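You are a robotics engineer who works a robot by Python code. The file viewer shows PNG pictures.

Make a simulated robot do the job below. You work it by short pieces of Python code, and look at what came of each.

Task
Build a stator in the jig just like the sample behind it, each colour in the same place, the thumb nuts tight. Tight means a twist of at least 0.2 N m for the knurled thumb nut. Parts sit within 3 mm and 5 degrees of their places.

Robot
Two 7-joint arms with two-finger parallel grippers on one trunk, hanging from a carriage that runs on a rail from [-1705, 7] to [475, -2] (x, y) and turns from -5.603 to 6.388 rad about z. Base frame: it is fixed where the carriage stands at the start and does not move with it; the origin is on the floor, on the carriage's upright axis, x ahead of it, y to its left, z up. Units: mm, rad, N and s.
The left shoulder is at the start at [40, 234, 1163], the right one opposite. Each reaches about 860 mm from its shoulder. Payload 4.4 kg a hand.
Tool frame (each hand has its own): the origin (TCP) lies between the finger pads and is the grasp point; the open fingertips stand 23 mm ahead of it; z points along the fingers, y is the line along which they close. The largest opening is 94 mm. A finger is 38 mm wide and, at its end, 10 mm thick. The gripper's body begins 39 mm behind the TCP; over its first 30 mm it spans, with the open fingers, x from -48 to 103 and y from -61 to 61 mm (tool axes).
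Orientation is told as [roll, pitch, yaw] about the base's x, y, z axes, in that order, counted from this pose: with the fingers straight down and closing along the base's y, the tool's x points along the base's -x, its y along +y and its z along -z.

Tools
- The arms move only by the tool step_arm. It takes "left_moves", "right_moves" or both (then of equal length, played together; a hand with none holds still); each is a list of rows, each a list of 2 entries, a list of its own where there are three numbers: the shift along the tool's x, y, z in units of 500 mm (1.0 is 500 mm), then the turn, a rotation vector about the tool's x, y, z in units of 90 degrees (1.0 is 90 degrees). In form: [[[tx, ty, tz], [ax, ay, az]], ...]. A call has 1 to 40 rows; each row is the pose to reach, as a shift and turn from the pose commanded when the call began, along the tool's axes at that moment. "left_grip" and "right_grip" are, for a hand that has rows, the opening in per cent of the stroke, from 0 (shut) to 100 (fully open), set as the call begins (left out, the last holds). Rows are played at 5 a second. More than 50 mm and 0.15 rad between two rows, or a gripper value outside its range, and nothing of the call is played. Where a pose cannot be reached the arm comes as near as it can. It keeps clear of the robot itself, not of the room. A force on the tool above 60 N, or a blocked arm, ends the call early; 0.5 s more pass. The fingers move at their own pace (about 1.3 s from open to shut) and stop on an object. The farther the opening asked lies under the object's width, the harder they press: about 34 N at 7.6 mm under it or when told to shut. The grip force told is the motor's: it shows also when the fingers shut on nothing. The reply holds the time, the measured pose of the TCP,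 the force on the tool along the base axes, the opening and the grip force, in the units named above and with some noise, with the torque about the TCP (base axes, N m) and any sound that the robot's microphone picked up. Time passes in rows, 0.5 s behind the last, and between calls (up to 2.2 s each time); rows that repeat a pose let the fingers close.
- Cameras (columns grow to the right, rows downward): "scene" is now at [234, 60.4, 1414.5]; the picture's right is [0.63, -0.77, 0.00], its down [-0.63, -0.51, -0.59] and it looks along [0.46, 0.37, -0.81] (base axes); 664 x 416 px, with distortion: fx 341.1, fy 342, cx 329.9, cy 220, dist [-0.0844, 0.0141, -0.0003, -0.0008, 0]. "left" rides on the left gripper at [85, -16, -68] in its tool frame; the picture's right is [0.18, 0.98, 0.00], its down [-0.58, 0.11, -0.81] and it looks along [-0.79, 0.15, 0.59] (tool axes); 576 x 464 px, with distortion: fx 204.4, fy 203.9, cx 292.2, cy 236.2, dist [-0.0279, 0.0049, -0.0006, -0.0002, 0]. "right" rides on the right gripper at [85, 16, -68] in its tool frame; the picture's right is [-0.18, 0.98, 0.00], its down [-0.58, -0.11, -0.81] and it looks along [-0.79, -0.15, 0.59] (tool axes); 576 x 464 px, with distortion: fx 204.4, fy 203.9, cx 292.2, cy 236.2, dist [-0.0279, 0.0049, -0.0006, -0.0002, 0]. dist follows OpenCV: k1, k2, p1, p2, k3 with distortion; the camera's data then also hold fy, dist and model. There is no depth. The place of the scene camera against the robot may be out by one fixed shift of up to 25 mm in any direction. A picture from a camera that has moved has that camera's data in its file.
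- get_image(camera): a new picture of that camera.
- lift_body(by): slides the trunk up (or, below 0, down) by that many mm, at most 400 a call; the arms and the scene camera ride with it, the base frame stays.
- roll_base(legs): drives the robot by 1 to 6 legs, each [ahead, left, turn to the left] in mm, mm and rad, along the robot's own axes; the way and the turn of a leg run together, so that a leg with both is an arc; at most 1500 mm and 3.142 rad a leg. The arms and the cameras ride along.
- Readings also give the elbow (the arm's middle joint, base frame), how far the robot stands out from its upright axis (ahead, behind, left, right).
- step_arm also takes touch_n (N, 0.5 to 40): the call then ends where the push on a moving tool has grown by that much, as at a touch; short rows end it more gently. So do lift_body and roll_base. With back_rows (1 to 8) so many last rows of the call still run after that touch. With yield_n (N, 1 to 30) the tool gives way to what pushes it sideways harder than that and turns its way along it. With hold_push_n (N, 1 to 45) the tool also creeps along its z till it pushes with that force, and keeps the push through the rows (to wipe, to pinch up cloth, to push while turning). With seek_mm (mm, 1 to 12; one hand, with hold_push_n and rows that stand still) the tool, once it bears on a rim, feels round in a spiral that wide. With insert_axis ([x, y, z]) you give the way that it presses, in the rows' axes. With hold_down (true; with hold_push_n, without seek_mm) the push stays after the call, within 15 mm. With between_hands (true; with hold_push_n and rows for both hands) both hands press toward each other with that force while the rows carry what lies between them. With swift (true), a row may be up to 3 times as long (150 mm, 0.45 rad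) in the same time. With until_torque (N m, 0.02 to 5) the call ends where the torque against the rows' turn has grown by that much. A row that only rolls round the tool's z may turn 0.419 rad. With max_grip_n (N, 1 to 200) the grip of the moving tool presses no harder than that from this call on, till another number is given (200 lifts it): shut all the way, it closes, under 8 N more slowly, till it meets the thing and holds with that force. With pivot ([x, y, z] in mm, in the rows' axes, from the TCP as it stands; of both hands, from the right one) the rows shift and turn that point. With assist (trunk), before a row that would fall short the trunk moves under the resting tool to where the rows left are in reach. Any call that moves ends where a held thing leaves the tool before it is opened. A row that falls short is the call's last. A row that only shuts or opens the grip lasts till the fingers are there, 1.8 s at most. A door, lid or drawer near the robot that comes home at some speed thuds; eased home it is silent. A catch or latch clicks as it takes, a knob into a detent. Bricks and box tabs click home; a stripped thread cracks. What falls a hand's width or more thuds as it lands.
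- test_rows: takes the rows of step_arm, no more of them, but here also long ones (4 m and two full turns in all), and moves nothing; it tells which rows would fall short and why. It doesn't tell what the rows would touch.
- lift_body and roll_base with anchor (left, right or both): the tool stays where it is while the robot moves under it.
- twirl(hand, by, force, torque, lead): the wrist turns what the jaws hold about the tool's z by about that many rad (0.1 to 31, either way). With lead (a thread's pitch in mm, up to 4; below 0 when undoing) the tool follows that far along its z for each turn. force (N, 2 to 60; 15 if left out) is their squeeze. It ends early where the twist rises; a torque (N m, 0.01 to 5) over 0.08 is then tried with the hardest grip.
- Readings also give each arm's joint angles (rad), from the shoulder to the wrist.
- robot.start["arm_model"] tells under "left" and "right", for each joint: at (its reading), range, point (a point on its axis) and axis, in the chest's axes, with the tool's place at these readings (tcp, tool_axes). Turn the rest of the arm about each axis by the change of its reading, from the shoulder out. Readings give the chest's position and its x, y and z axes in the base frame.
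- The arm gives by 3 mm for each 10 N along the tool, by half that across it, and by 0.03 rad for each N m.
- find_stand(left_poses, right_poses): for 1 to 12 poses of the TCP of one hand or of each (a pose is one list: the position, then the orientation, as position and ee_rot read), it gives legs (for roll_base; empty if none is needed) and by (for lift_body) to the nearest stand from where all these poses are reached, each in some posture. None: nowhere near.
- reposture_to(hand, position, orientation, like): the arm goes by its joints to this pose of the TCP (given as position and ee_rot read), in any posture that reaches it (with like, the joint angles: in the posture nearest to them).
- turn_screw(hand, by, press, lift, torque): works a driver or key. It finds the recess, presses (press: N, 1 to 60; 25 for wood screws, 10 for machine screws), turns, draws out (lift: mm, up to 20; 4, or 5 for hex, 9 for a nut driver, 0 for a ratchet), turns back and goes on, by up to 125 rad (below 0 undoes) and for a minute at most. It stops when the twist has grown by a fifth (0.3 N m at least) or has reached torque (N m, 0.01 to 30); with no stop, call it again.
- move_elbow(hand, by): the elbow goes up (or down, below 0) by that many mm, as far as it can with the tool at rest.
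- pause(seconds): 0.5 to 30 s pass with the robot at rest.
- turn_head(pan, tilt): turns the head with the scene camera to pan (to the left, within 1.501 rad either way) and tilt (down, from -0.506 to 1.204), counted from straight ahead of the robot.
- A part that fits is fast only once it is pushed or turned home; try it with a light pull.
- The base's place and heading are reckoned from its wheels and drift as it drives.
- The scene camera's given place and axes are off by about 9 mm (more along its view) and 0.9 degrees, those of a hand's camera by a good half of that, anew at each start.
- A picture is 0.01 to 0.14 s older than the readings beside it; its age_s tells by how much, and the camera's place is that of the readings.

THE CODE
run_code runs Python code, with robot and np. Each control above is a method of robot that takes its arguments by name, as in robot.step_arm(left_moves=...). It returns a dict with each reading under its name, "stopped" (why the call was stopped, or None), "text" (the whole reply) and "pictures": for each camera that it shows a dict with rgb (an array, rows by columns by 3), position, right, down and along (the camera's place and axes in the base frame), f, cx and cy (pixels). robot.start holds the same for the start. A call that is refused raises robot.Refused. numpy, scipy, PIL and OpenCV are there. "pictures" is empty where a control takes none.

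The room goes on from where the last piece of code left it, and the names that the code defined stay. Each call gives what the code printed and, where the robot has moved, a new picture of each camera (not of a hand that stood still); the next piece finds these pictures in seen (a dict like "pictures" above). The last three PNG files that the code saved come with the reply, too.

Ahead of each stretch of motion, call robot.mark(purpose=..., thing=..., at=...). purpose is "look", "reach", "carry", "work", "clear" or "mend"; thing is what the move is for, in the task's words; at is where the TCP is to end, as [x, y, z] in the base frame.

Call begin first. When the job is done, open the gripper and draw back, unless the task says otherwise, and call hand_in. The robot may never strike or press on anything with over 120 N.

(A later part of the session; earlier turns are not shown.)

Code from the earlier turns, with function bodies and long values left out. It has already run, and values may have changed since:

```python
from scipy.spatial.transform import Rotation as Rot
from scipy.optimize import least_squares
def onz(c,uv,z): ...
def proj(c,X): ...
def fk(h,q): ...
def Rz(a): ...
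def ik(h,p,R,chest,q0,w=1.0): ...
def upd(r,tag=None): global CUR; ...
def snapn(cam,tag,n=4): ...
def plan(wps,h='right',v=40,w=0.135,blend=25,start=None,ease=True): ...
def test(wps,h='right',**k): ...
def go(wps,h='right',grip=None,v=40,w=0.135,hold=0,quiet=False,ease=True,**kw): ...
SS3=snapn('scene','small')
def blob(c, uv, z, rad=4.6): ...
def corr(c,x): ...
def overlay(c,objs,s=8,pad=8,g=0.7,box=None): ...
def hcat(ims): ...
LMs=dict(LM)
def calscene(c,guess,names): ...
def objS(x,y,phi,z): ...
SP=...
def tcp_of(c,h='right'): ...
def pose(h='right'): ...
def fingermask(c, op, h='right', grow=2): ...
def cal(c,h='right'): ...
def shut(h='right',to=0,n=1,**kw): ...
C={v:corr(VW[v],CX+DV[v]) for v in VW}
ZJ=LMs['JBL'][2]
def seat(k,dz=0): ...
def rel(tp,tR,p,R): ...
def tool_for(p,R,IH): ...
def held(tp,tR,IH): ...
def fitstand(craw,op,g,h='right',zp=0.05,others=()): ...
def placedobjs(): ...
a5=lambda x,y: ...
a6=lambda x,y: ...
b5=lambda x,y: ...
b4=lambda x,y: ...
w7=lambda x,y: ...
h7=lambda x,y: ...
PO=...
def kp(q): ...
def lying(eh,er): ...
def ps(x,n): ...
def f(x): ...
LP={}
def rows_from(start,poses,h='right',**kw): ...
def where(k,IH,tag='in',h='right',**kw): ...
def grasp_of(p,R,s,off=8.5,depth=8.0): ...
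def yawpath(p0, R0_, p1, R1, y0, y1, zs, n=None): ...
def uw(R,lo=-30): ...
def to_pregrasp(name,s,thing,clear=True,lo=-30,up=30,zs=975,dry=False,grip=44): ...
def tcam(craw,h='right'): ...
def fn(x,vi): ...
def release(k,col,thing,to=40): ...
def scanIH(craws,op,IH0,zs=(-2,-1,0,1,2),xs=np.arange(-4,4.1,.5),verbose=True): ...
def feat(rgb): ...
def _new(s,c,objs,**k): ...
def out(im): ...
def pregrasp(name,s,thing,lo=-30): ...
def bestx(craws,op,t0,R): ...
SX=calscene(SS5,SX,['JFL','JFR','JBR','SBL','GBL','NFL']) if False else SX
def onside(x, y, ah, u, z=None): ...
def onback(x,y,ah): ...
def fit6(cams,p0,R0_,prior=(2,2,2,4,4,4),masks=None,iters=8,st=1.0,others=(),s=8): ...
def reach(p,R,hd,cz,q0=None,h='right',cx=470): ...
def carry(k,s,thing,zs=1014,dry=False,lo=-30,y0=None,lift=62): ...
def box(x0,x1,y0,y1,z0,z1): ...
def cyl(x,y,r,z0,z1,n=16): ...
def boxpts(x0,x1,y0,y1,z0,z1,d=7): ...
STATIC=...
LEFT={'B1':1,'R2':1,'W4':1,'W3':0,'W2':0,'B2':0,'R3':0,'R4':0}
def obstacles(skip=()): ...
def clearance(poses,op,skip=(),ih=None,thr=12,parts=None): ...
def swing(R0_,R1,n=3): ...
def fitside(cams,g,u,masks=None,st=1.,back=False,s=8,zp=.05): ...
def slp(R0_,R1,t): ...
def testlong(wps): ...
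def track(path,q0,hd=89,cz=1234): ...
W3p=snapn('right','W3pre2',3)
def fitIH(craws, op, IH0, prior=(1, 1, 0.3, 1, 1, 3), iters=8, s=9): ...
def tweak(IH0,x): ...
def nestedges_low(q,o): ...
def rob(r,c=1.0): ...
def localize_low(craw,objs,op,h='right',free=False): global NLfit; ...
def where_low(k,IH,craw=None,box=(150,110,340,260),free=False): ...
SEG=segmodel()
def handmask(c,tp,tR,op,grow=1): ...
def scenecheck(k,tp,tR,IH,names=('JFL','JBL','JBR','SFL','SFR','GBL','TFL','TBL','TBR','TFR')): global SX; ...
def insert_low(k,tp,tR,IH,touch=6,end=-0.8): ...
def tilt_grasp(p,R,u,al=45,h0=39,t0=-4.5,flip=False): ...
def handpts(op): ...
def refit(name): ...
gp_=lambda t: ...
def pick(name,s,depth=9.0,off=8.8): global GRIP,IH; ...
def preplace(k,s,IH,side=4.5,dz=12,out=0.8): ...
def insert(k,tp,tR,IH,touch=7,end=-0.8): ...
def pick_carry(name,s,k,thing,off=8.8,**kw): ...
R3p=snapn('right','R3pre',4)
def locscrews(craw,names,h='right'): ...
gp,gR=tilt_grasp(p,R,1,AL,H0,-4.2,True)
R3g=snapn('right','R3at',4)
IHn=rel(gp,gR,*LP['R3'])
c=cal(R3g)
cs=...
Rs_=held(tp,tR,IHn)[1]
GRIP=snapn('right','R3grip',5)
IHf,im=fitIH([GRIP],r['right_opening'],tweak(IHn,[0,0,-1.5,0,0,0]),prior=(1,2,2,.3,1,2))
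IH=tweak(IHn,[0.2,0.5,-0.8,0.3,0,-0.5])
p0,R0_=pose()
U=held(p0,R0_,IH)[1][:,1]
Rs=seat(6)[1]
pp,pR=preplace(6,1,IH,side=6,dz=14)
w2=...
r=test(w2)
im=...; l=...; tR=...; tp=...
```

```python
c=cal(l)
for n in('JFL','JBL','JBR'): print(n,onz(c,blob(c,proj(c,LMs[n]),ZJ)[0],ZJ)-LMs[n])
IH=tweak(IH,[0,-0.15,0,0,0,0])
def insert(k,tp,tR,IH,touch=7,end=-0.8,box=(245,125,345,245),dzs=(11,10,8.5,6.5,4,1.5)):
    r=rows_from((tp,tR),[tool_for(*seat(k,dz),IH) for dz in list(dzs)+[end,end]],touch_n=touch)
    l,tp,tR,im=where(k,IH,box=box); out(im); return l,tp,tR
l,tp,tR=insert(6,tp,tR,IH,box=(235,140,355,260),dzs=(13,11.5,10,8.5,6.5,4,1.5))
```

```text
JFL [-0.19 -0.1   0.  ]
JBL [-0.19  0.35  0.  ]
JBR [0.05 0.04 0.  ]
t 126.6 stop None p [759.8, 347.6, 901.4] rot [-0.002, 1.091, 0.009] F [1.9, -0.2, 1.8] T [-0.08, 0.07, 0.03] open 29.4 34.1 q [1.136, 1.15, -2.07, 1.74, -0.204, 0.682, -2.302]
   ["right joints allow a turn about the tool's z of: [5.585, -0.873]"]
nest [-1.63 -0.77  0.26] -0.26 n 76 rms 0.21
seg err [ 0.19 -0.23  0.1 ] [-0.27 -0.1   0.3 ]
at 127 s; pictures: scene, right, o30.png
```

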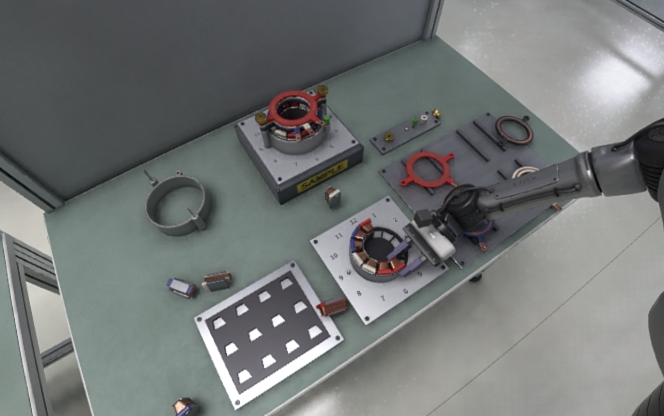

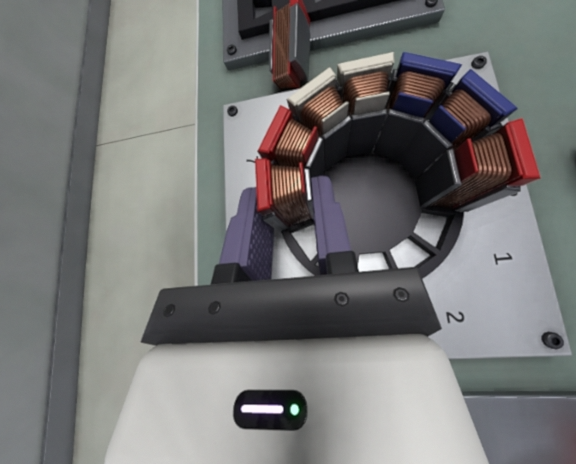

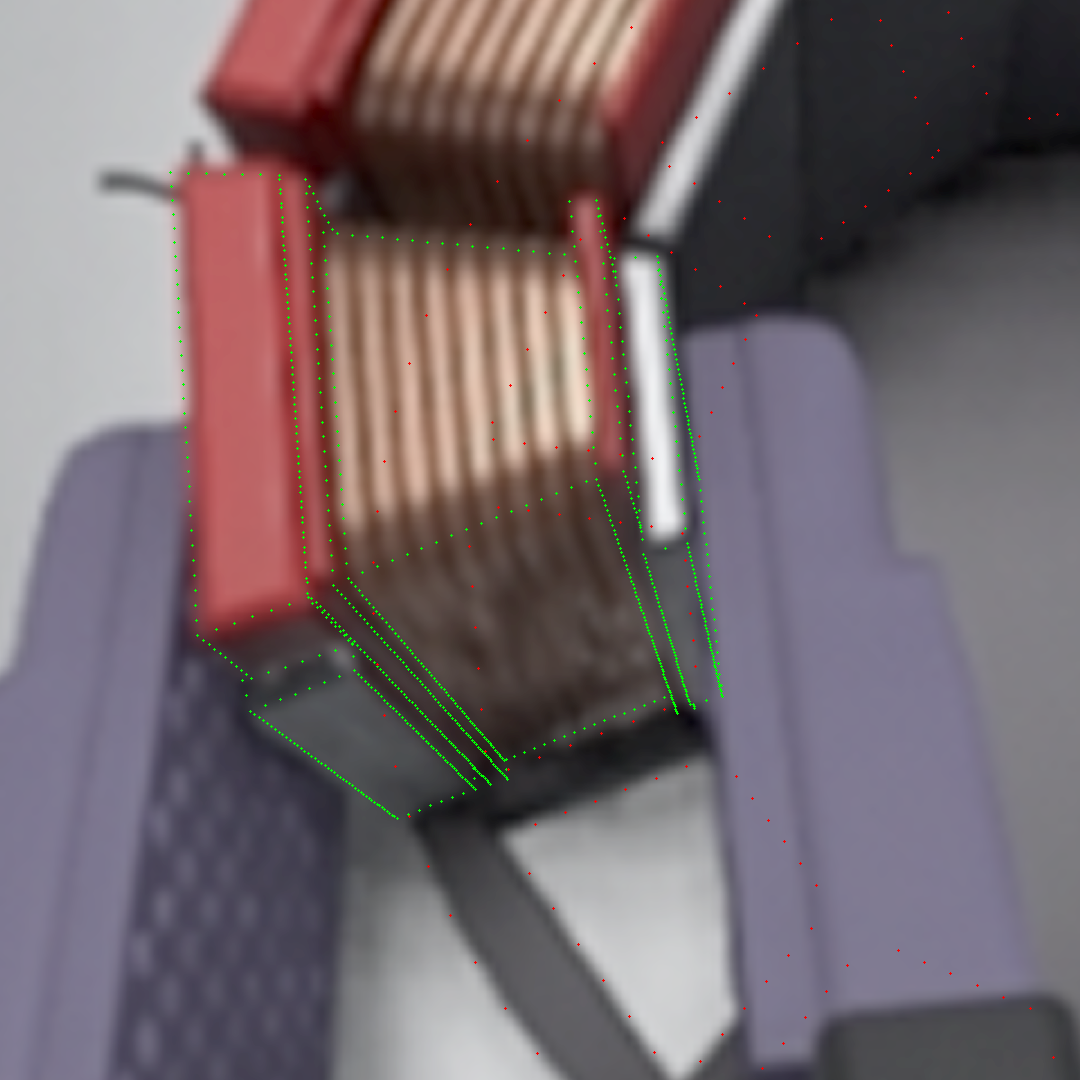

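```python
L6=l
release(6,'R','red segment at place 6',to=37)
AL,H0=58,44
gp,gR=tilt_grasp(*LP['R4'],-1,AL,H0,-4.5,True); U=-LP['R4'][1][:,1]; pre=gp+U*32; p0,R0_=pose()
w1=[(p0-R0_[:,2]*30+[0,0,6],R0_,15),(p0-R0_[:,2]*35+[0,0,60],R0_,26),(np.array([700,345,1000]),slp(R0_,gR,.5)),(pre+U*40,gR),(pre,gR,18)]
test(w1); clearance(plan(w1)[2:],37,thr=15); clearance([(gp,gR)],37,['R4'],thr=15)
pp,pR=tilt_grasp(*seat(1,14),-1,AL,H0,-4.5,True); Rs=seat(1)[1]; pp=pp+Rs@[0.5,-6,0]
w2=[(gp+U*25,gR,12),(gp+U*30+[0,0,70],gR,25),(np.array([700,385,1015]),slp(gR,pR,.55)),(pp+Rs@[8,-22,0]+[0,0,70],pR),(pp+Rs@[3,-6,0]+[0,0,16],pR,22),(pp,pR,15)]
print(np.degrees(Rot.from_matrix(gR.T@pR).magnitude())); testlong(w1+[(gp,gR)]+w2)
clearance(plan(w2,start=(gp,gR))[1:],29,['R4'],ih=rel(gp,gR,*LP['R4']),thr=15)
print(track(plan(w1+[(gp,gR)]+w2),CUR['right_joint angles'],cz=1314)[::3])
```

```text
t 128.2 stop None p [759.8, 347.7, 901.3] rot [-0.003, 1.091, 0.007] F [-0.4, 0.5, -0.2] T [0.01, 0.0, -0.02] open 37.3 0.1 q [1.136, 1.15, -2.07, 1.738, -0.204, 0.684, -2.3]
   ["right joints allow a turn about the tool's z of: [5.585, -0.873]"]
19 rows: every row is in reach
{('finger', 'p6'): (6.7, 0), ('finger', 'R4'): (9.7, 16)}
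{('finger', 'table'): (14.9, 0), ('finger', 'tray'): (4.9, 0)}
71.20056409852722
every row is in reach
{('held', 'table'): (14.3, 0), ('held', 'jig'): (6.0, 18), ('held', 'tray'): (12.9, 0), ('held', 'p12'): (6.4, 18), ('finger', 'p12'): (10.6, 18)}
[[   1.14    1.16   -2.07    1.73   -0.21    0.7    -2.3     0.   1226.94]
 [   1.25    1.26   -2.1     1.8    -0.28    0.76   -2.2     0.01 1254.62]
 [   1.56    1.29   -2.29    2.05   -0.72    0.5    -1.66    0.05 1292.07]
 [   1.74    1.1    -2.42    2.29   -1.99    0.51   -0.18    0.09 1323.31]
 [   1.6     0.77   -2.26    2.36   -2.29    1.05    0.43    0.02 1301.09]
 [   1.51    0.4    -2.23    2.24   -2.15    1.41    0.69    0.01 1273.76]
 [   1.41    0.33   -2.25    2.07   -2.19    1.35    0.66    0.   1237.82]
 [   1.49    0.36   -2.22    2.18   -2.13    1.4     0.67    0.   1266.15]
 [   1.6     0.53   -2.17    2.31   -2.14    1.33    0.63    0.01 1304.89]
 [   1.61    0.95   -2.19    2.35   -2.32    0.91    0.44    0.01 1306.14]
 [   1.68    1.22   -2.34    2.17   -2.09    0.3     0.03    0.07 1308.24]
 [   0.89    1.34   -1.56    1.88   -0.51    0.34   -1.67    0.07 1241.43]
 [   0.75    1.23   -1.49    1.78   -0.43    0.31   -1.81    0.01 1202.3 ]]
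at 128 s; pictures: scene, right
```

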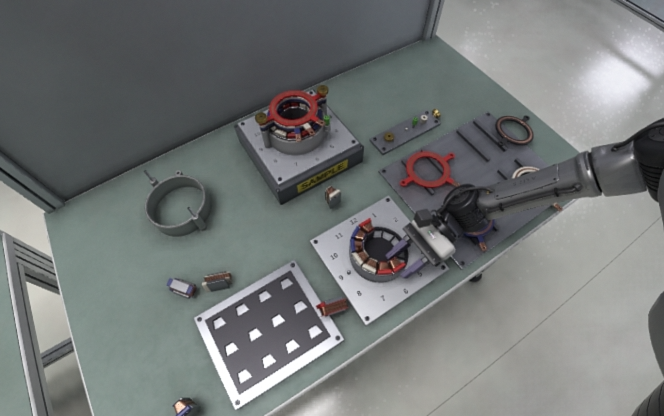

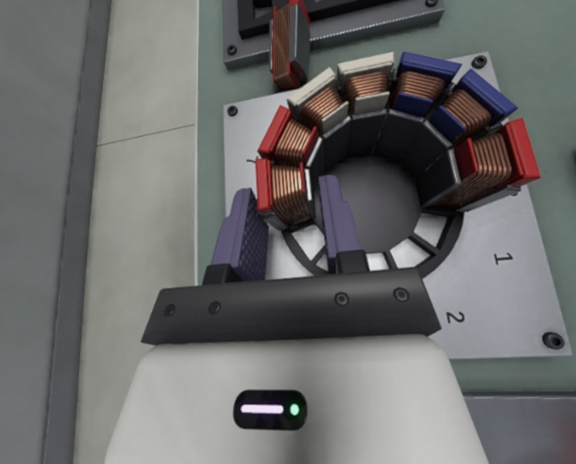

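```python
def chest(): return np.array(CUR['chest position']),np.arctan2(CUR['chest axes'][0][1],CUR['chest axes'][0][0])
def fkq(q):
    cp,hd=chest(); p,R,_=fk('right',q); return Rz(hd)@p+cp,Rz(hd)@R
def jblend(A,B,qa,qb,n=6,lift=0):
    qa,ea=ik('right',*A,chest(),np.array(qa,float),w=2); qb,eb=ik('right',*B,chest(),np.array(qb,float),w=2); print('qa',qa,round(ea,1),'qb',qb,round(eb,1))
    o=[]
    for t in np.linspace(0,1,n+1)[1:-1]:
        p,R=fkq(qa*(1-t)+qb*t); o.append((p+[0,0,lift*np.sin(np.pi*t)],R))
    return o
A=(p0-R0_[:,2]*35+[0,0,60],R0_); B=(pre+U*55,gR)
mid=jblend(A,B,CUR['right_joint angles'],[1.25,0.5,-2.05,2.2,0.9,-1.5,-2.6]); print([m[0].round() for m in mid])
w1=[(p0-R0_[:,2]*30+[0,0,6],R0_,15),(*A,26)]+mid+[B,(pre,gR,18)]
test(w1); clearance(plan(w1)[2:],37,thr=20); print(track(plan(w1),CUR['right_joint angles'],cz=1314)[::2])
```

```text
qa [ 1.32  1.32 -2.08  1.87 -0.36  0.78 -2.09] 0.0 qb [ 1.36  0.52 -2.01  2.31  0.97 -1.63 -2.55] 0.0
[array([725., 406., 982.]), array([672., 439., 979.]), array([633., 442., 968.]), array([608., 417., 956.]), array([602., 371., 956.])]
23 rows: every row is in reach
{('finger', 'p6'): (6.9, 0), ('finger', 'R4'): (9.7, 20)}
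[[   1.14    1.16   -2.07    1.73   -0.21    0.7    -2.3     0.   1226.9 ]
 [   1.19    1.21   -2.08    1.75   -0.24    0.75   -2.26    0.   1241.93]
 [   1.31    1.29   -2.1     1.85   -0.32    0.75   -2.13    0.01 1265.36]
 [   1.29    1.23   -2.04    1.92   -0.24    0.48   -2.1     0.01 1258.69]
 [   1.33    1.08   -2.07    2.     -0.17    0.05   -2.01    0.02 1252.05]
 [   1.49    0.87   -2.26    2.08    0.05   -0.37   -1.99    0.02 1274.5 ]
 [   1.61    0.66   -2.39    2.15    0.31   -0.65   -2.01    0.01 1303.59]
 [   1.7     0.47   -2.47    2.21    0.58   -0.83   -2.05    0.01 1333.74]
 [   1.77    0.3    -2.52    2.26    0.84   -0.95   -2.12    0.01 1360.91]
 [   1.81    0.15   -2.53    2.29    1.06   -1.04   -2.2     0.01 1377.91]
 [   1.75    0.11   -2.55    2.2     1.06   -1.04   -2.22    0.   1354.69]
 [   1.7     0.09   -2.56    2.14    1.05   -1.03   -2.24    0.   1337.66]]
at 128 s; pictures: scene
```

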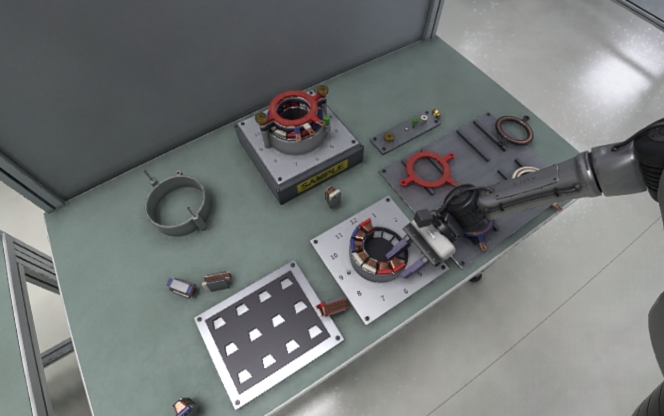

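```python
mid=jblend(A,B,CUR['right_joint angles'],[1.25,0.5,-2.05,2.2,0.9,-1.5,-2.6],lift=18)
w1=[(p0-R0_[:,2]*30+[0,0,6],R0_,15),(*A,26)]+mid+[B,(pre,gR,18)]
robot.mark(purpose='reach',thing='lying red segment for place 1',at=list(gp))
go(w1)
R4p=snapn('right','R4pre',4); c=cal(R4p)
p,R,im=fit6([c],*LP['R4'],prior=(1,1,.15,1,1,2),masks=[fingermask(c,37,grow=1)]); out(hcat([overlay(c,[(SEG,*LP['R4'])],8,8),im])); print(pose()[0]-pre)
```

```text
qa [ 1.32  1.32 -2.08  1.87 -0.36  0.78 -2.09] 0.0 qb [ 1.36  0.52 -2.01  2.31  0.97 -1.63 -2.55] 0.0
t 133.3 stop None p [595.7, 339.5, 924.9] rot [0.255, -0.213, -0.302] F [-0.8, -0.7, 0.2] T [0.0, 0.02, 0.0] open 37.3 0.0 q [1.492, 0.318, -2.297, 2.136, 0.984, -1.333, -2.429]
   ["right joints allow a turn about the tool's z of: [6.109, -0.698]"]
fit [-0.68  0.27 -0.89 -2.31  0.72  0.89] [0.42]
[-0.09  0.69 -1.95]
at 133 s; pictures: scene, right, o31.png
```

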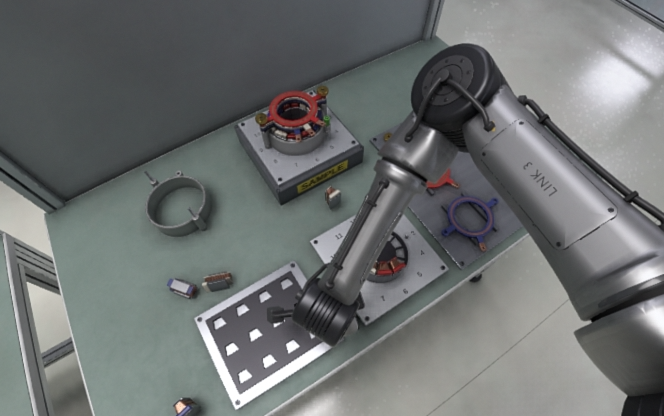

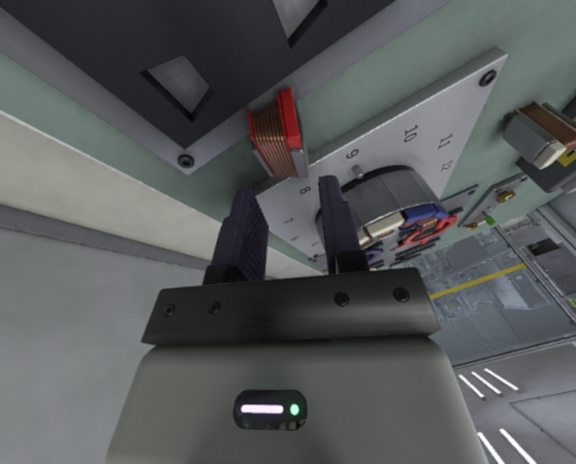

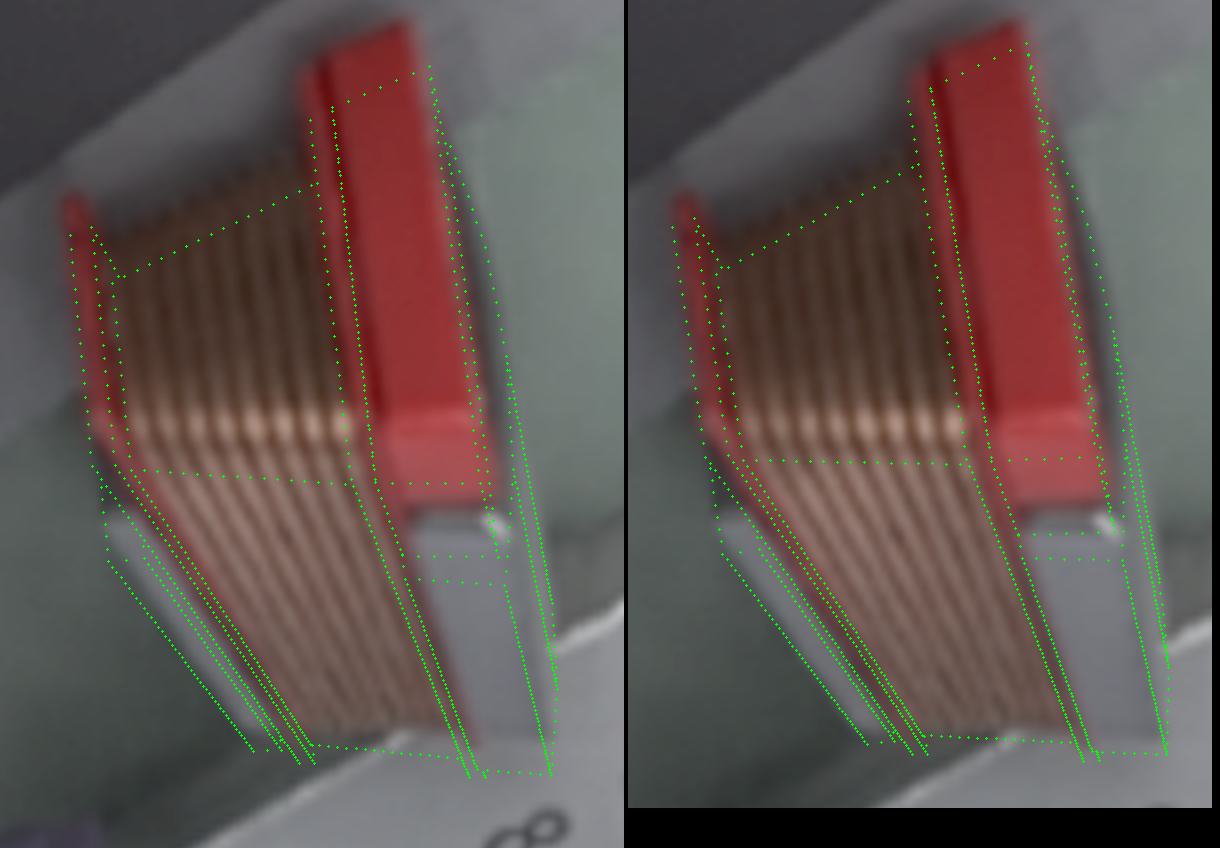

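```python
def lo_of(c,objs,pad): 
    V=np.vstack([q['V']@R.T+p for parts,p,R in objs for q in parts]); return np.floor(proj(c,V).min(0)-pad)
lo=lo_of(c,[(SEG,*LP['R4'])],8); q_=lambda x,y:lo+np.array([x,y])/8
l=locscrews(R4p,['TFR','JBL']); c=cal(l)
KP=kp([57.2,47.3,8.2,62.2,14.1,54.6,12.1,7.9,35.4,9.0,62.7,15.9,56,56.3,14.3])
def pnp(obs,p0,R0_,prior):
    piv=np.array([3,0,28.])
    def ps(x): R=Rot.from_rotvec(np.radians(x[3:])).as_matrix()@R0_; return p0+R0_@piv+x[:3]-R@piv,R
    def f(x):
        p,R=ps(x); r=[x/np.array(prior)]
        for c,tf,L in obs:
            X=np.array([np.array(KP[a])*[1,s,1]-[47,0,0] for a,s,_,_ in L]); r.append((proj(c,X@R.T+p)-np.array([tf(a[2],a[3]) for a in L])).ravel()/0.7)
        return np.concatenate(r)
    s=least_squares(f,np.zeros(6),loss='soft_l1'); print('pnp',s.x,'rms',np.sqrt(np.mean(s.fun[6:]**2))*.7); return ps(s.x)
o1=(c,q_,[('bo',1,408,18),('bo',-1,482,412),('it',1,62,195),('yt',-1,510,528),('yb',-1,552,742),('st',-1,108,522),('sb',-1,250,727)])
p,R=pnp([o1,(C['V5'],a5,PO[0][3]),(C['V6'],a6,PO[1][3])],*LP['R4'],[3,3,3,5,5,5])
p2,R2_=pnp([o1],p,R,[1,1,1,1,1,1])
out(hcat([overlay(c,[(SEG,p,R)],8,8),overlay(c,[(SEG,p2,R2_)],8,8)]))
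```

```text
screws shift [-0.23  0.07 -0.35] [ 0.19  0.66 -0.18 -0.7 ]
pnp [-0.23  0.82 -2.57 -2.35 -0.66  0.32] rms 0.8553844588893498
pnp [-0.11 -0.27 -0.05 -0.52 -0.15 -0.23] rms 0.339660631318355
at 133 s; pictures: o32.png
```

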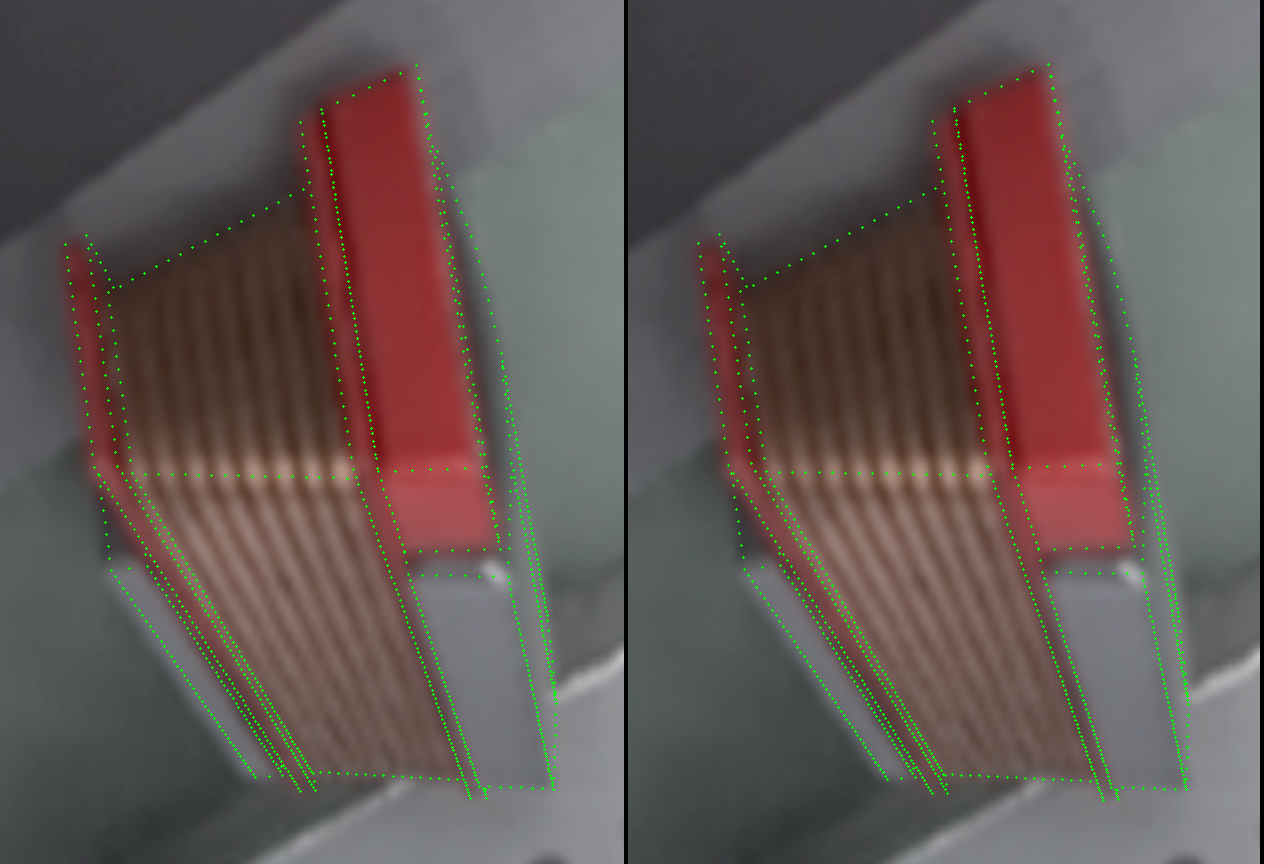

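```python
LP['R4']=(p2,R2_); gp,gR=tilt_grasp(*LP['R4'],-1,AL,H0,-4.3,True); c_=clearance([(gp,gR)],37,['R4'],thr=15)
tp,tR=tcp_of(l); r=rows_from((tp,tR),plan([(gp,gR)],v=10,start=(tp,tR)),touch_n=5)
r=shut(); LEFT.pop('R4'); GRIP=snapn('right','R4grip',5); IHn=rel(gp,gR,*LP['R4'])
l=locscrews(GRIP,['TFR','JBL']); IHr=rel(*tcp_of(l),*LP['R4']); print(IHn[1].T@(IHr[0]-IHn[0]))
out(hcat([overlay(tcam(GRIP),[(SEG,*x)],9,box=(245,145,335,245)) for x in(IHn,IHr)]))
```

```text
{('finger', 'table'): (13.3, 0), ('finger', 'tray'): (3.3, 0)}
t 135.1 stop None p [587.2, 349.3, 895.7] rot [0.203, -0.236, -0.29] F [-0.5, -0.5, 0.4] T [0.02, 0.01, 0.03] open 37.3 0.0 q [1.44, 0.283, -2.299, 2.012, 1.03, -1.278, -2.51]
   ["right joints allow a turn about the tool's z of: [6.283, -0.524]"]
t 136.1 stop None p [587.2, 349.4, 895.6] rot [0.203, -0.234, -0.29] F [-0.1, 0.5, -0.9] T [0.02, 0.03, 0.0] open 29.6 34.3 q [1.44, 0.284, -2.299, 2.012, 1.03, -1.276, -2.51]
   ["right joints allow a turn about the tool's z of: [6.283, -0.524]"]
screws shift [-0.11 -0.34 -0.65] [ 0.2   0.75 -0.17 -0.76]
[ 0.39 -0.53  0.23]
at 136 s; pictures: scene, right, o33.png
```

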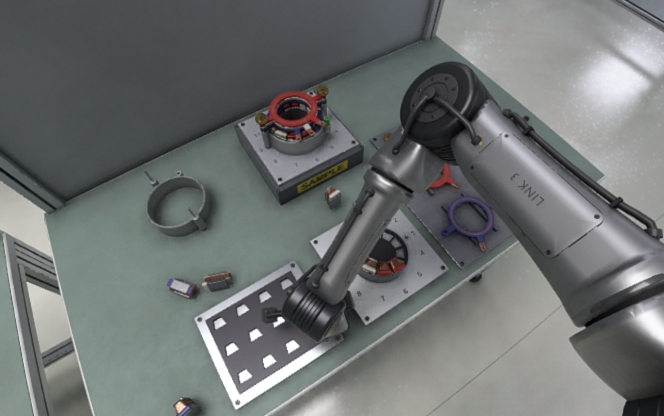

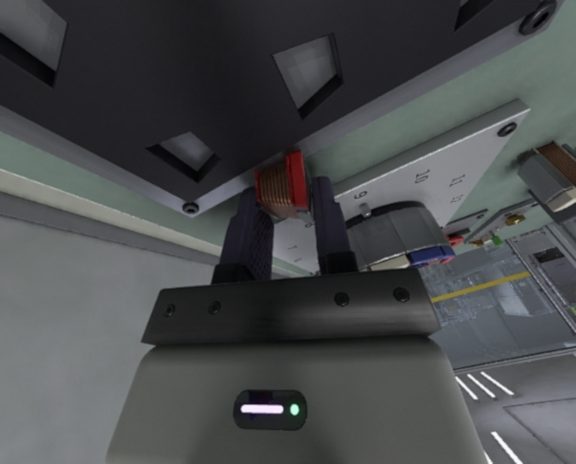

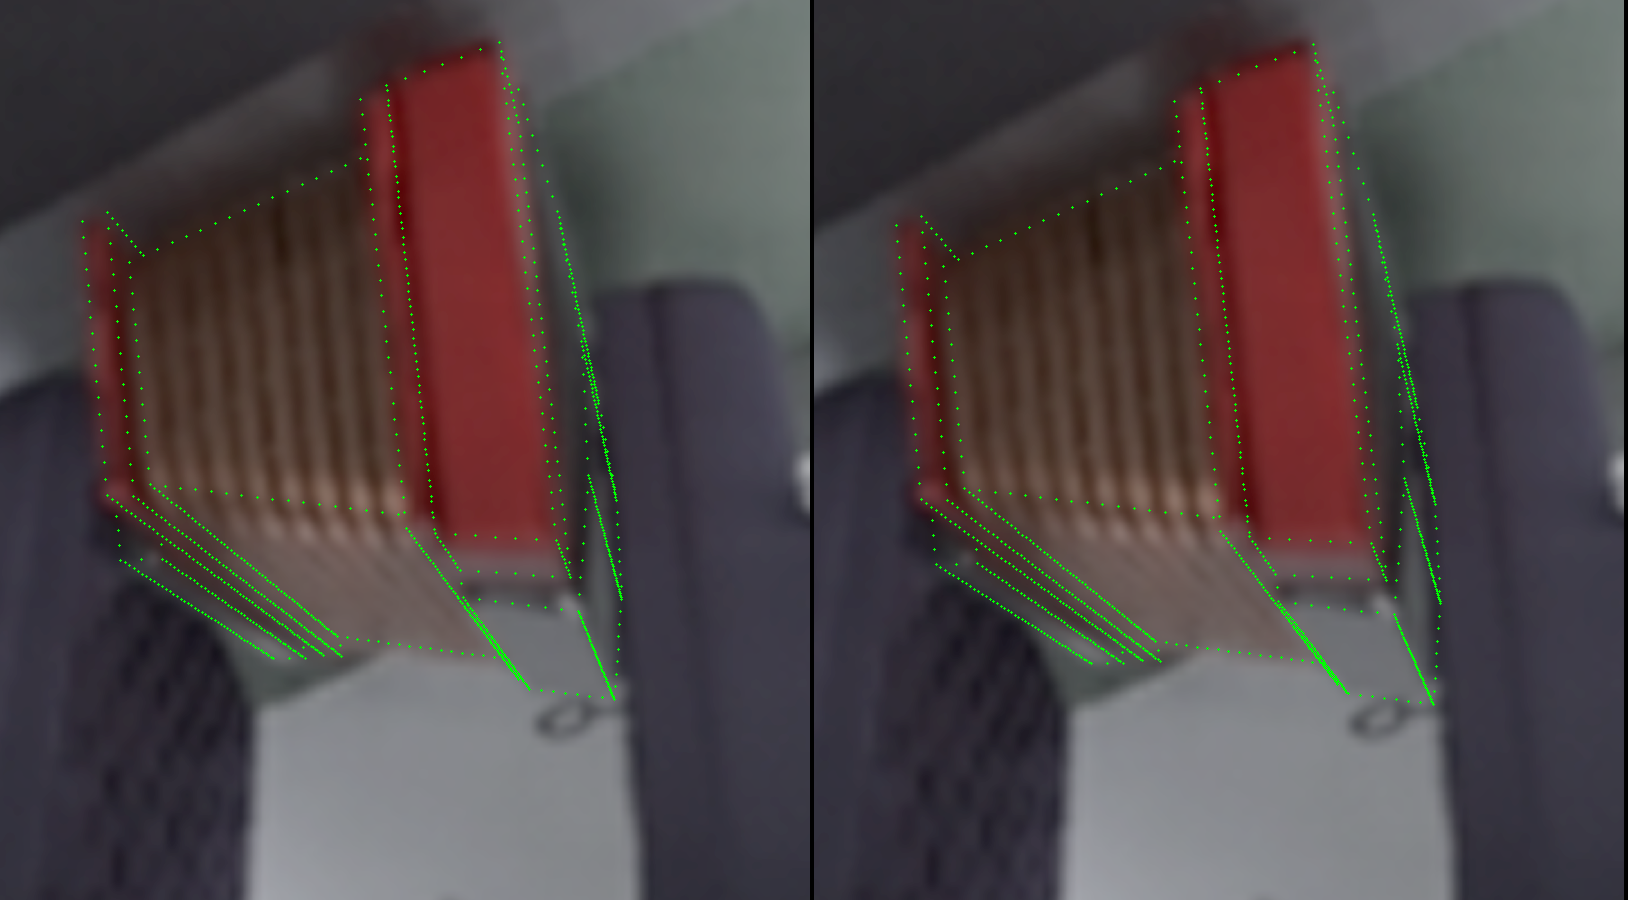

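```python
IH=IHr; p0,R0_=pose(); U=-held(p0,R0_,IH)[1][:,1]
Rs=seat(1)[1]; pp,pR=preplace(1,-1,IH,side=6,dz=14)
A=(p0+U*30+[0,0,75],R0_); B=(pp+Rs@[6,-22,0]+[0,0,78],pR)
mid=jblend(A,B,CUR['right_joint angles'],[1.3,1.2,-2.1,1.9,0.4,0.3,-2.45],lift=20); print([m[0].round() for m in mid])
w2=[(p0+U*25,R0_,12),(*A,25)]+mid+[B,(pp+Rs@[3,-6,0]+[0,0,16],pR,20),(pp,pR,12)]
r=test(w2); c_=clearance(plan(w2)[1:],29,ih=IH,thr=20); print(track(plan(w2),CUR['right_joint angles'],cz=1314)[::3])
```

```text
qa [ 1.64  0.36 -2.21  2.23  1.19 -1.36 -2.5 ] 0.0 qb [ 1.65  1.3  -2.42  1.92  0.16  0.32 -2.22] 0.0
[array([606., 386., 991.]), array([629., 426., 994.]), array([ 665.,  454., 1000.]), array([ 710.,  464., 1004.]), array([ 761.,  453., 1002.])]
22 rows: every row is in reach
{('finger', 'tray'): (14.7, 0), ('held', 'table'): (12.1, 0), ('held', 'jig'): (6.0, 20), ('held', 'tray'): (10.5, 0), ('held', 'p12'): (6.6, 20), ('finger', 'p12'): (10.5, 20), ('finger', 'jig'): (17.3, 20)}
[[   1.45    0.29   -2.3     2.03    1.03   -1.28   -2.51    0.   1248.23]
 [   1.54    0.33   -2.26    2.15    1.09   -1.32   -2.49    0.   1283.03]
 [   1.63    0.44   -2.2     2.23    1.12   -1.28   -2.5     0.   1317.82]
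 [   1.59    0.71   -2.14    2.17    0.93   -0.97   -2.52    0.01 1301.77]
 [   1.53    1.     -2.11    2.09    0.82   -0.49   -2.64    0.01 1289.31]
 [   1.78    1.2    -2.57    1.95    0.49    0.23   -2.47    0.13 1319.42]
 [   1.51    1.18   -2.41    1.83    0.55    0.35   -2.62    0.02 1281.79]
 [   1.36    1.13   -2.3     1.77    0.63    0.35   -2.72    0.   1256.12]]
at 136 s; pictures: scene
```

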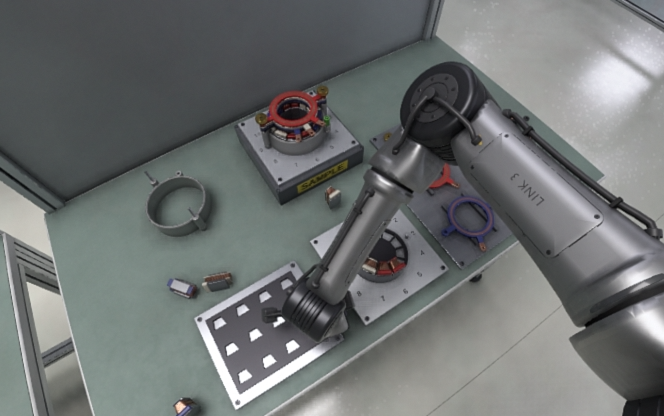

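```python
robot.mark(purpose='carry',thing='red segment to place 1',at=list(tool_for(*seat(1),IH)[0])); go(w2)
l,tp,tR,im=where(1,IH,box=(225,135,345,255)); out(im); c=cal(l)
for n in('JFL','JBL','JBR','JFR'):
    uv=proj(c,LMs[n])
    if 10<uv[0]<566 and 10<uv[1]<454: print(n,uv,onz(c,blob(c,uv,ZJ)[0],ZJ)-LMs[n])
```

```text
t 140.9 stop None p [788.4, 427.3, 917.8] rot [-0.004, 1.008, -0.529] F [0.2, -0.2, -2.8] T [-0.03, -0.04, -0.03] open 29.6 34.0 q [1.234, 1.182, -2.107, 1.784, 0.325, 0.293, -2.457]
   ["right joints allow a turn about the tool's z of: [5.934, -1.745]"]
nest [-0.69  0.37 -0.02] -0.16 n 33 rms 0.23
seg err [ 2.57 -5.74 15.62] [-0.51 -0.22  0.08]
JFL [109.97 194.78] [-0.02  0.72  0.  ]
JBL [264.21  62.08] [0.42 0.57 0.  ]
JBR [409.29 234.54] [ 0.22 -0.1   0.  ]
JFR [212.56 370.82] [3.49 2.37 0.  ]
at 141 s; pictures: scene, right, o34.png
```

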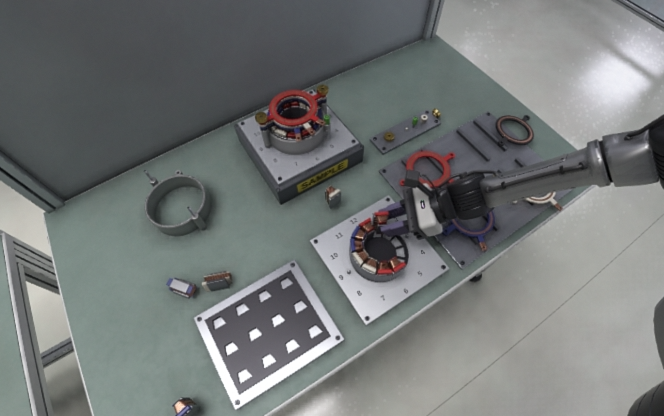

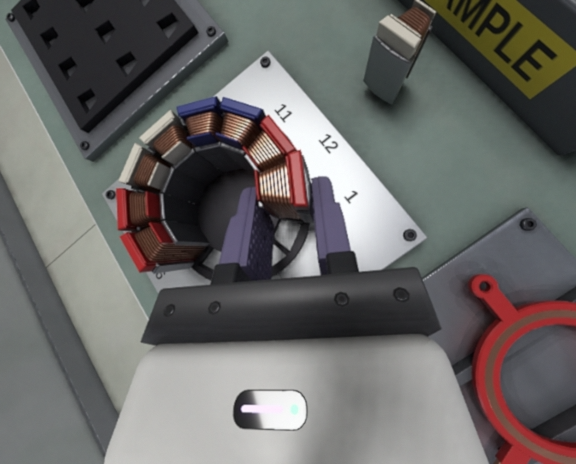

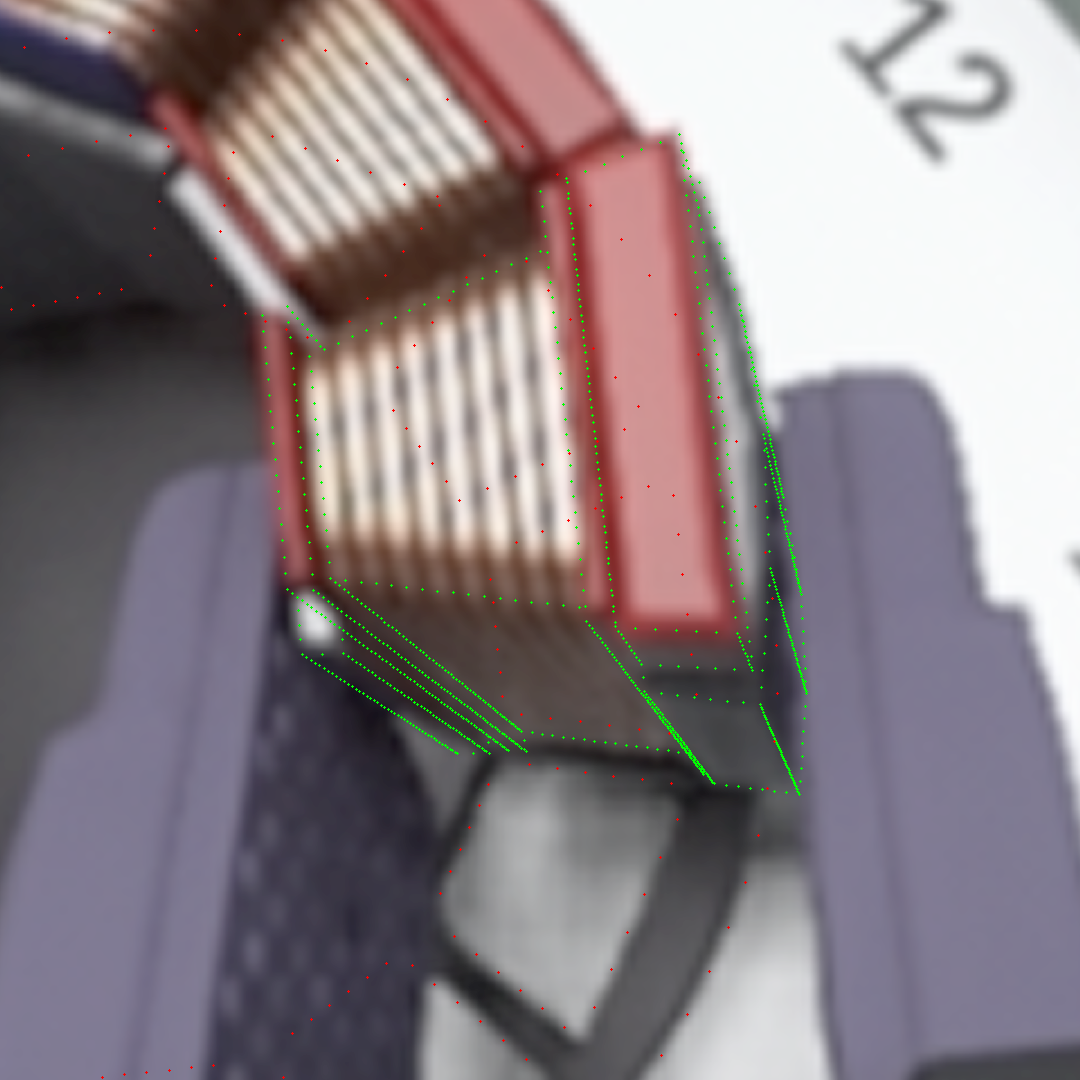

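```python
IH=tweak(IH,[0,-0.25,0,0,0,0]); tp=tp+[-0.15,-0.3,0]
l,tp,tR=insert(1,tp,tR,IH,box=(225,135,345,255),dzs=(14,12,10,8.5,6.5,4,1.5))
```

```text
t 142.9 stop None p [782.4, 427.6, 901.0] rot [-0.014, 1.018, -0.54] F [1.1, -0.3, -0.1] T [-0.01, -0.07, -0.01] open 29.6 34.0 q [1.147, 1.155, -2.039, 1.744, 0.353, 0.305, -2.501]
   ["right joints allow a turn about the tool's z of: [5.934, -1.745]"]
nest [-1.15  0.28 -0.05] -0.16 n 28 rms 0.17
seg err [-0.16 -0.52 -0.25] [0.23 0.09 0.01]
at 143 s; pictures: scene, right, o35.png
```

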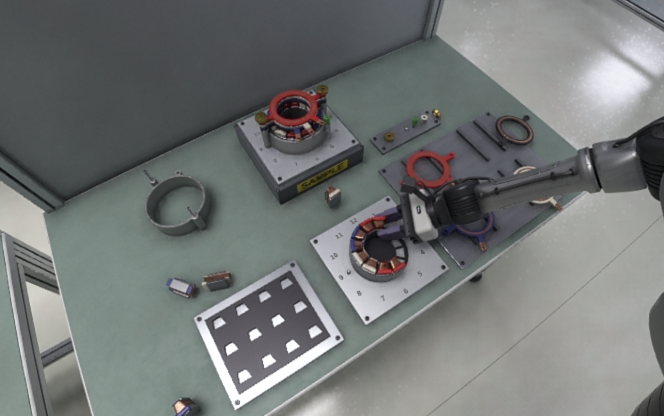

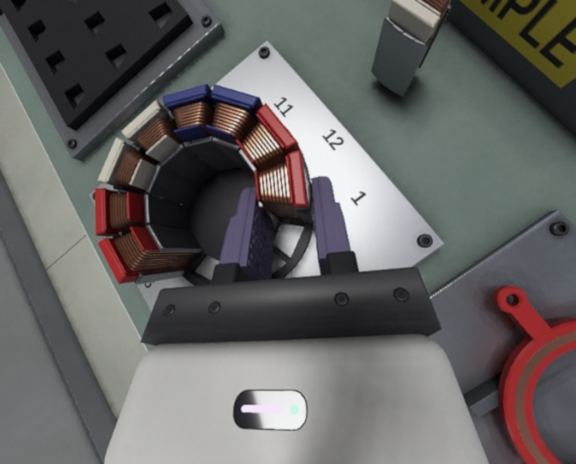

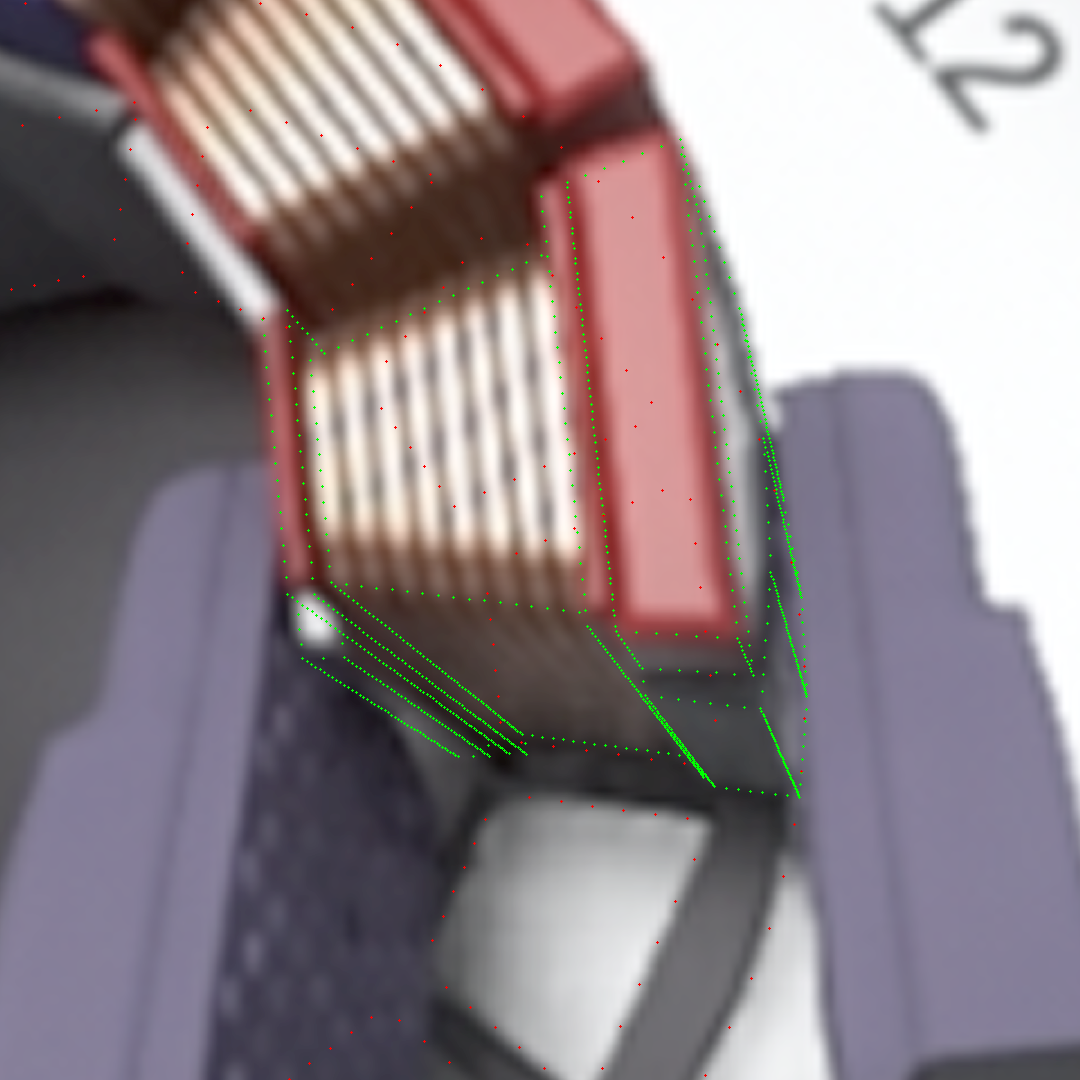

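```python
release(1,'R','red segment at place 1',to=37)
W1pre=gp_('W1pre'); W3pre=gp_('W3pre')
x,im=fitstand(W3pre,40,SP['B1']); SP['B1']=list(x); out(im)
_,p,R=objS(*SP['B1']); gp,gR=grasp_of(p,R,1); pre=gp+[0,0,30]; p0,R0_=pose()
A=(p0-R0_[:,2]*32+[0,0,65],R0_); B=(pre+[15,0,25],gR)
mid=jblend(A,B,CUR['right_joint angles'],[1.3,-0.15,-1.9,1.4,1.3,-1.3,-0.3],lift=15); print([m[0].round() for m in mid])
w1=[(p0-R0_[:,2]*28+[0,0,6],R0_,15),(*A,26)]+mid+[B,(pre,gR,20)]
test(w1); clearance(plan(w1)[2:],40,thr=20); print(track(plan(w1),CUR['right_joint angles'],cz=1314)[::3])
```

```text
t 143.8 stop None p [782.4, 427.9, 901.0] rot [-0.016, 1.017, -0.54] F [-0.4, 0.2, -0.1] T [0.03, 0.0, 0.01] open 37.5 0.0 q [1.143, 1.152, -2.035, 1.742, 0.354, 0.305, -2.503]
   ["right joints allow a turn about the tool's z of: [5.934, -1.745]"]
stand [266.33 339.8  -77.53 849.66] 0.18
qa [ 1.55  1.31 -2.33  1.93  0.13  0.3  -2.22] 0.0 qb [ 1.31 -0.21 -1.83  1.55  1.32 -1.36  0.01] 0.0
[array([744., 486., 977.]), array([661., 530., 969.]), array([563., 538., 960.]), array([462., 506., 953.]), array([367., 437., 956.])]
27 rows: every row is in reach
{('finger', 'p1'): (6.7, 0)}
[[   1.14    1.16   -2.04    1.74    0.35    0.31   -2.5     0.   1228.85]
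 [   1.35    1.26   -2.19    1.85    0.23    0.31   -2.36    0.02 1266.59]
 [   1.53    1.17   -2.29    1.91    0.3     0.14   -2.08    0.01 1287.41]
 [   1.49    0.96   -2.18    1.87    0.54   -0.12   -1.82    0.01 1276.96]
 [   1.4     0.76   -2.02    1.82    0.7    -0.42   -1.51    0.01 1251.67]
 [   1.33    0.55   -1.89    1.76    0.81   -0.71   -1.16    0.01 1223.1 ]
 [   1.27    0.31   -1.8     1.7     0.91   -1.     -0.78    0.01 1197.44]
 [   1.21    0.05   -1.73    1.63    1.04   -1.29   -0.39    0.01 1177.64]
 [   1.16   -0.18   -1.7     1.54    1.16   -1.51   -0.06    0.   1164.33]]
at 144 s; pictures: scene, right, o36.png
```

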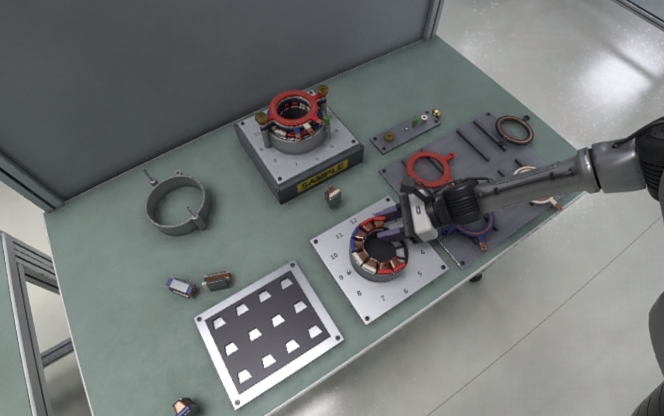

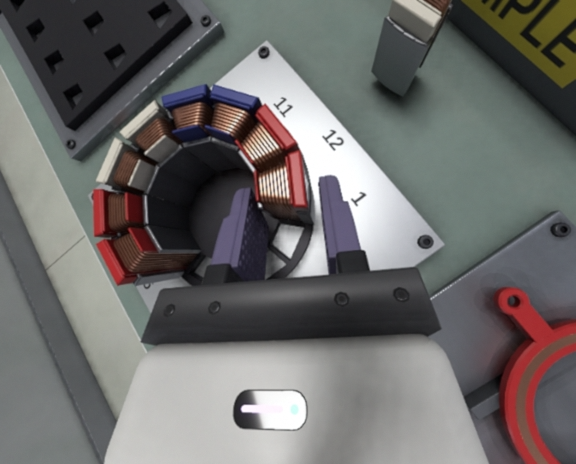

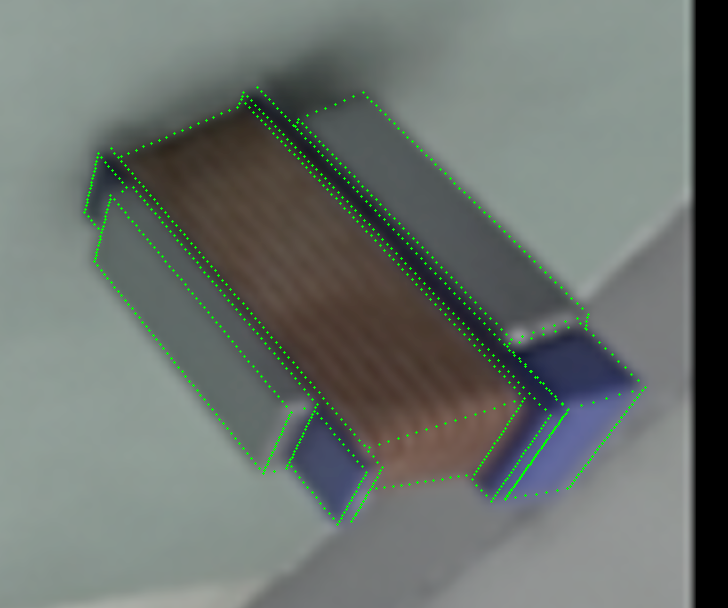

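```python
w1=[(p0-R0_[:,2]*28+[0,0,6],R0_,15),(*A,26),(mid[0][0]+[0,-12,8],mid[0][1]),(mid[1][0]+[0,-40,15],mid[1][1]),B,(pre,gR,20)]
r=test(w1); c_=clearance(plan(w1)[2:],40,thr=20); tr=track(plan(w1),CUR['right_joint angles'],cz=1314); print(np.abs(np.diff(tr[:,:7],axis=0)).max(0),tr[-1])
if 'every row' in r['text'] and len(c_)<=1 and tr[-1][5]<0:
    robot.mark(purpose='reach',thing='blue segment for place 5',at=list(gp)); go(w1,grip=41); cr=refit('B1')
```

```text
27 rows: every row is in reach
{('finger', 'p1'): (6.7, 0)}
[0.13 0.1  0.09 0.1  0.08 0.18 0.15] [   0.99   -0.21   -1.59    1.46    1.     -1.61   -0.14    0.   1116.72]
t 149.6 stop None p [274.8, 337.1, 951.9] rot [-0.001, 0.001, -2.921] F [0.4, 0.6, -0.5] T [-0.05, 0.0, -0.02] open 41.6 0.1 q [1.016, -0.213, -1.606, 1.466, 1.021, -1.599, -0.127]
   ["right joints allow a turn about the tool's z of: [2.443, -2.967]"]
stand [264.9  340.77 -78.27 849.64] 0.18
d [-1.42  0.97 -0.74 -0.02]
at 150 s; pictures: scene, right, o37.png
```

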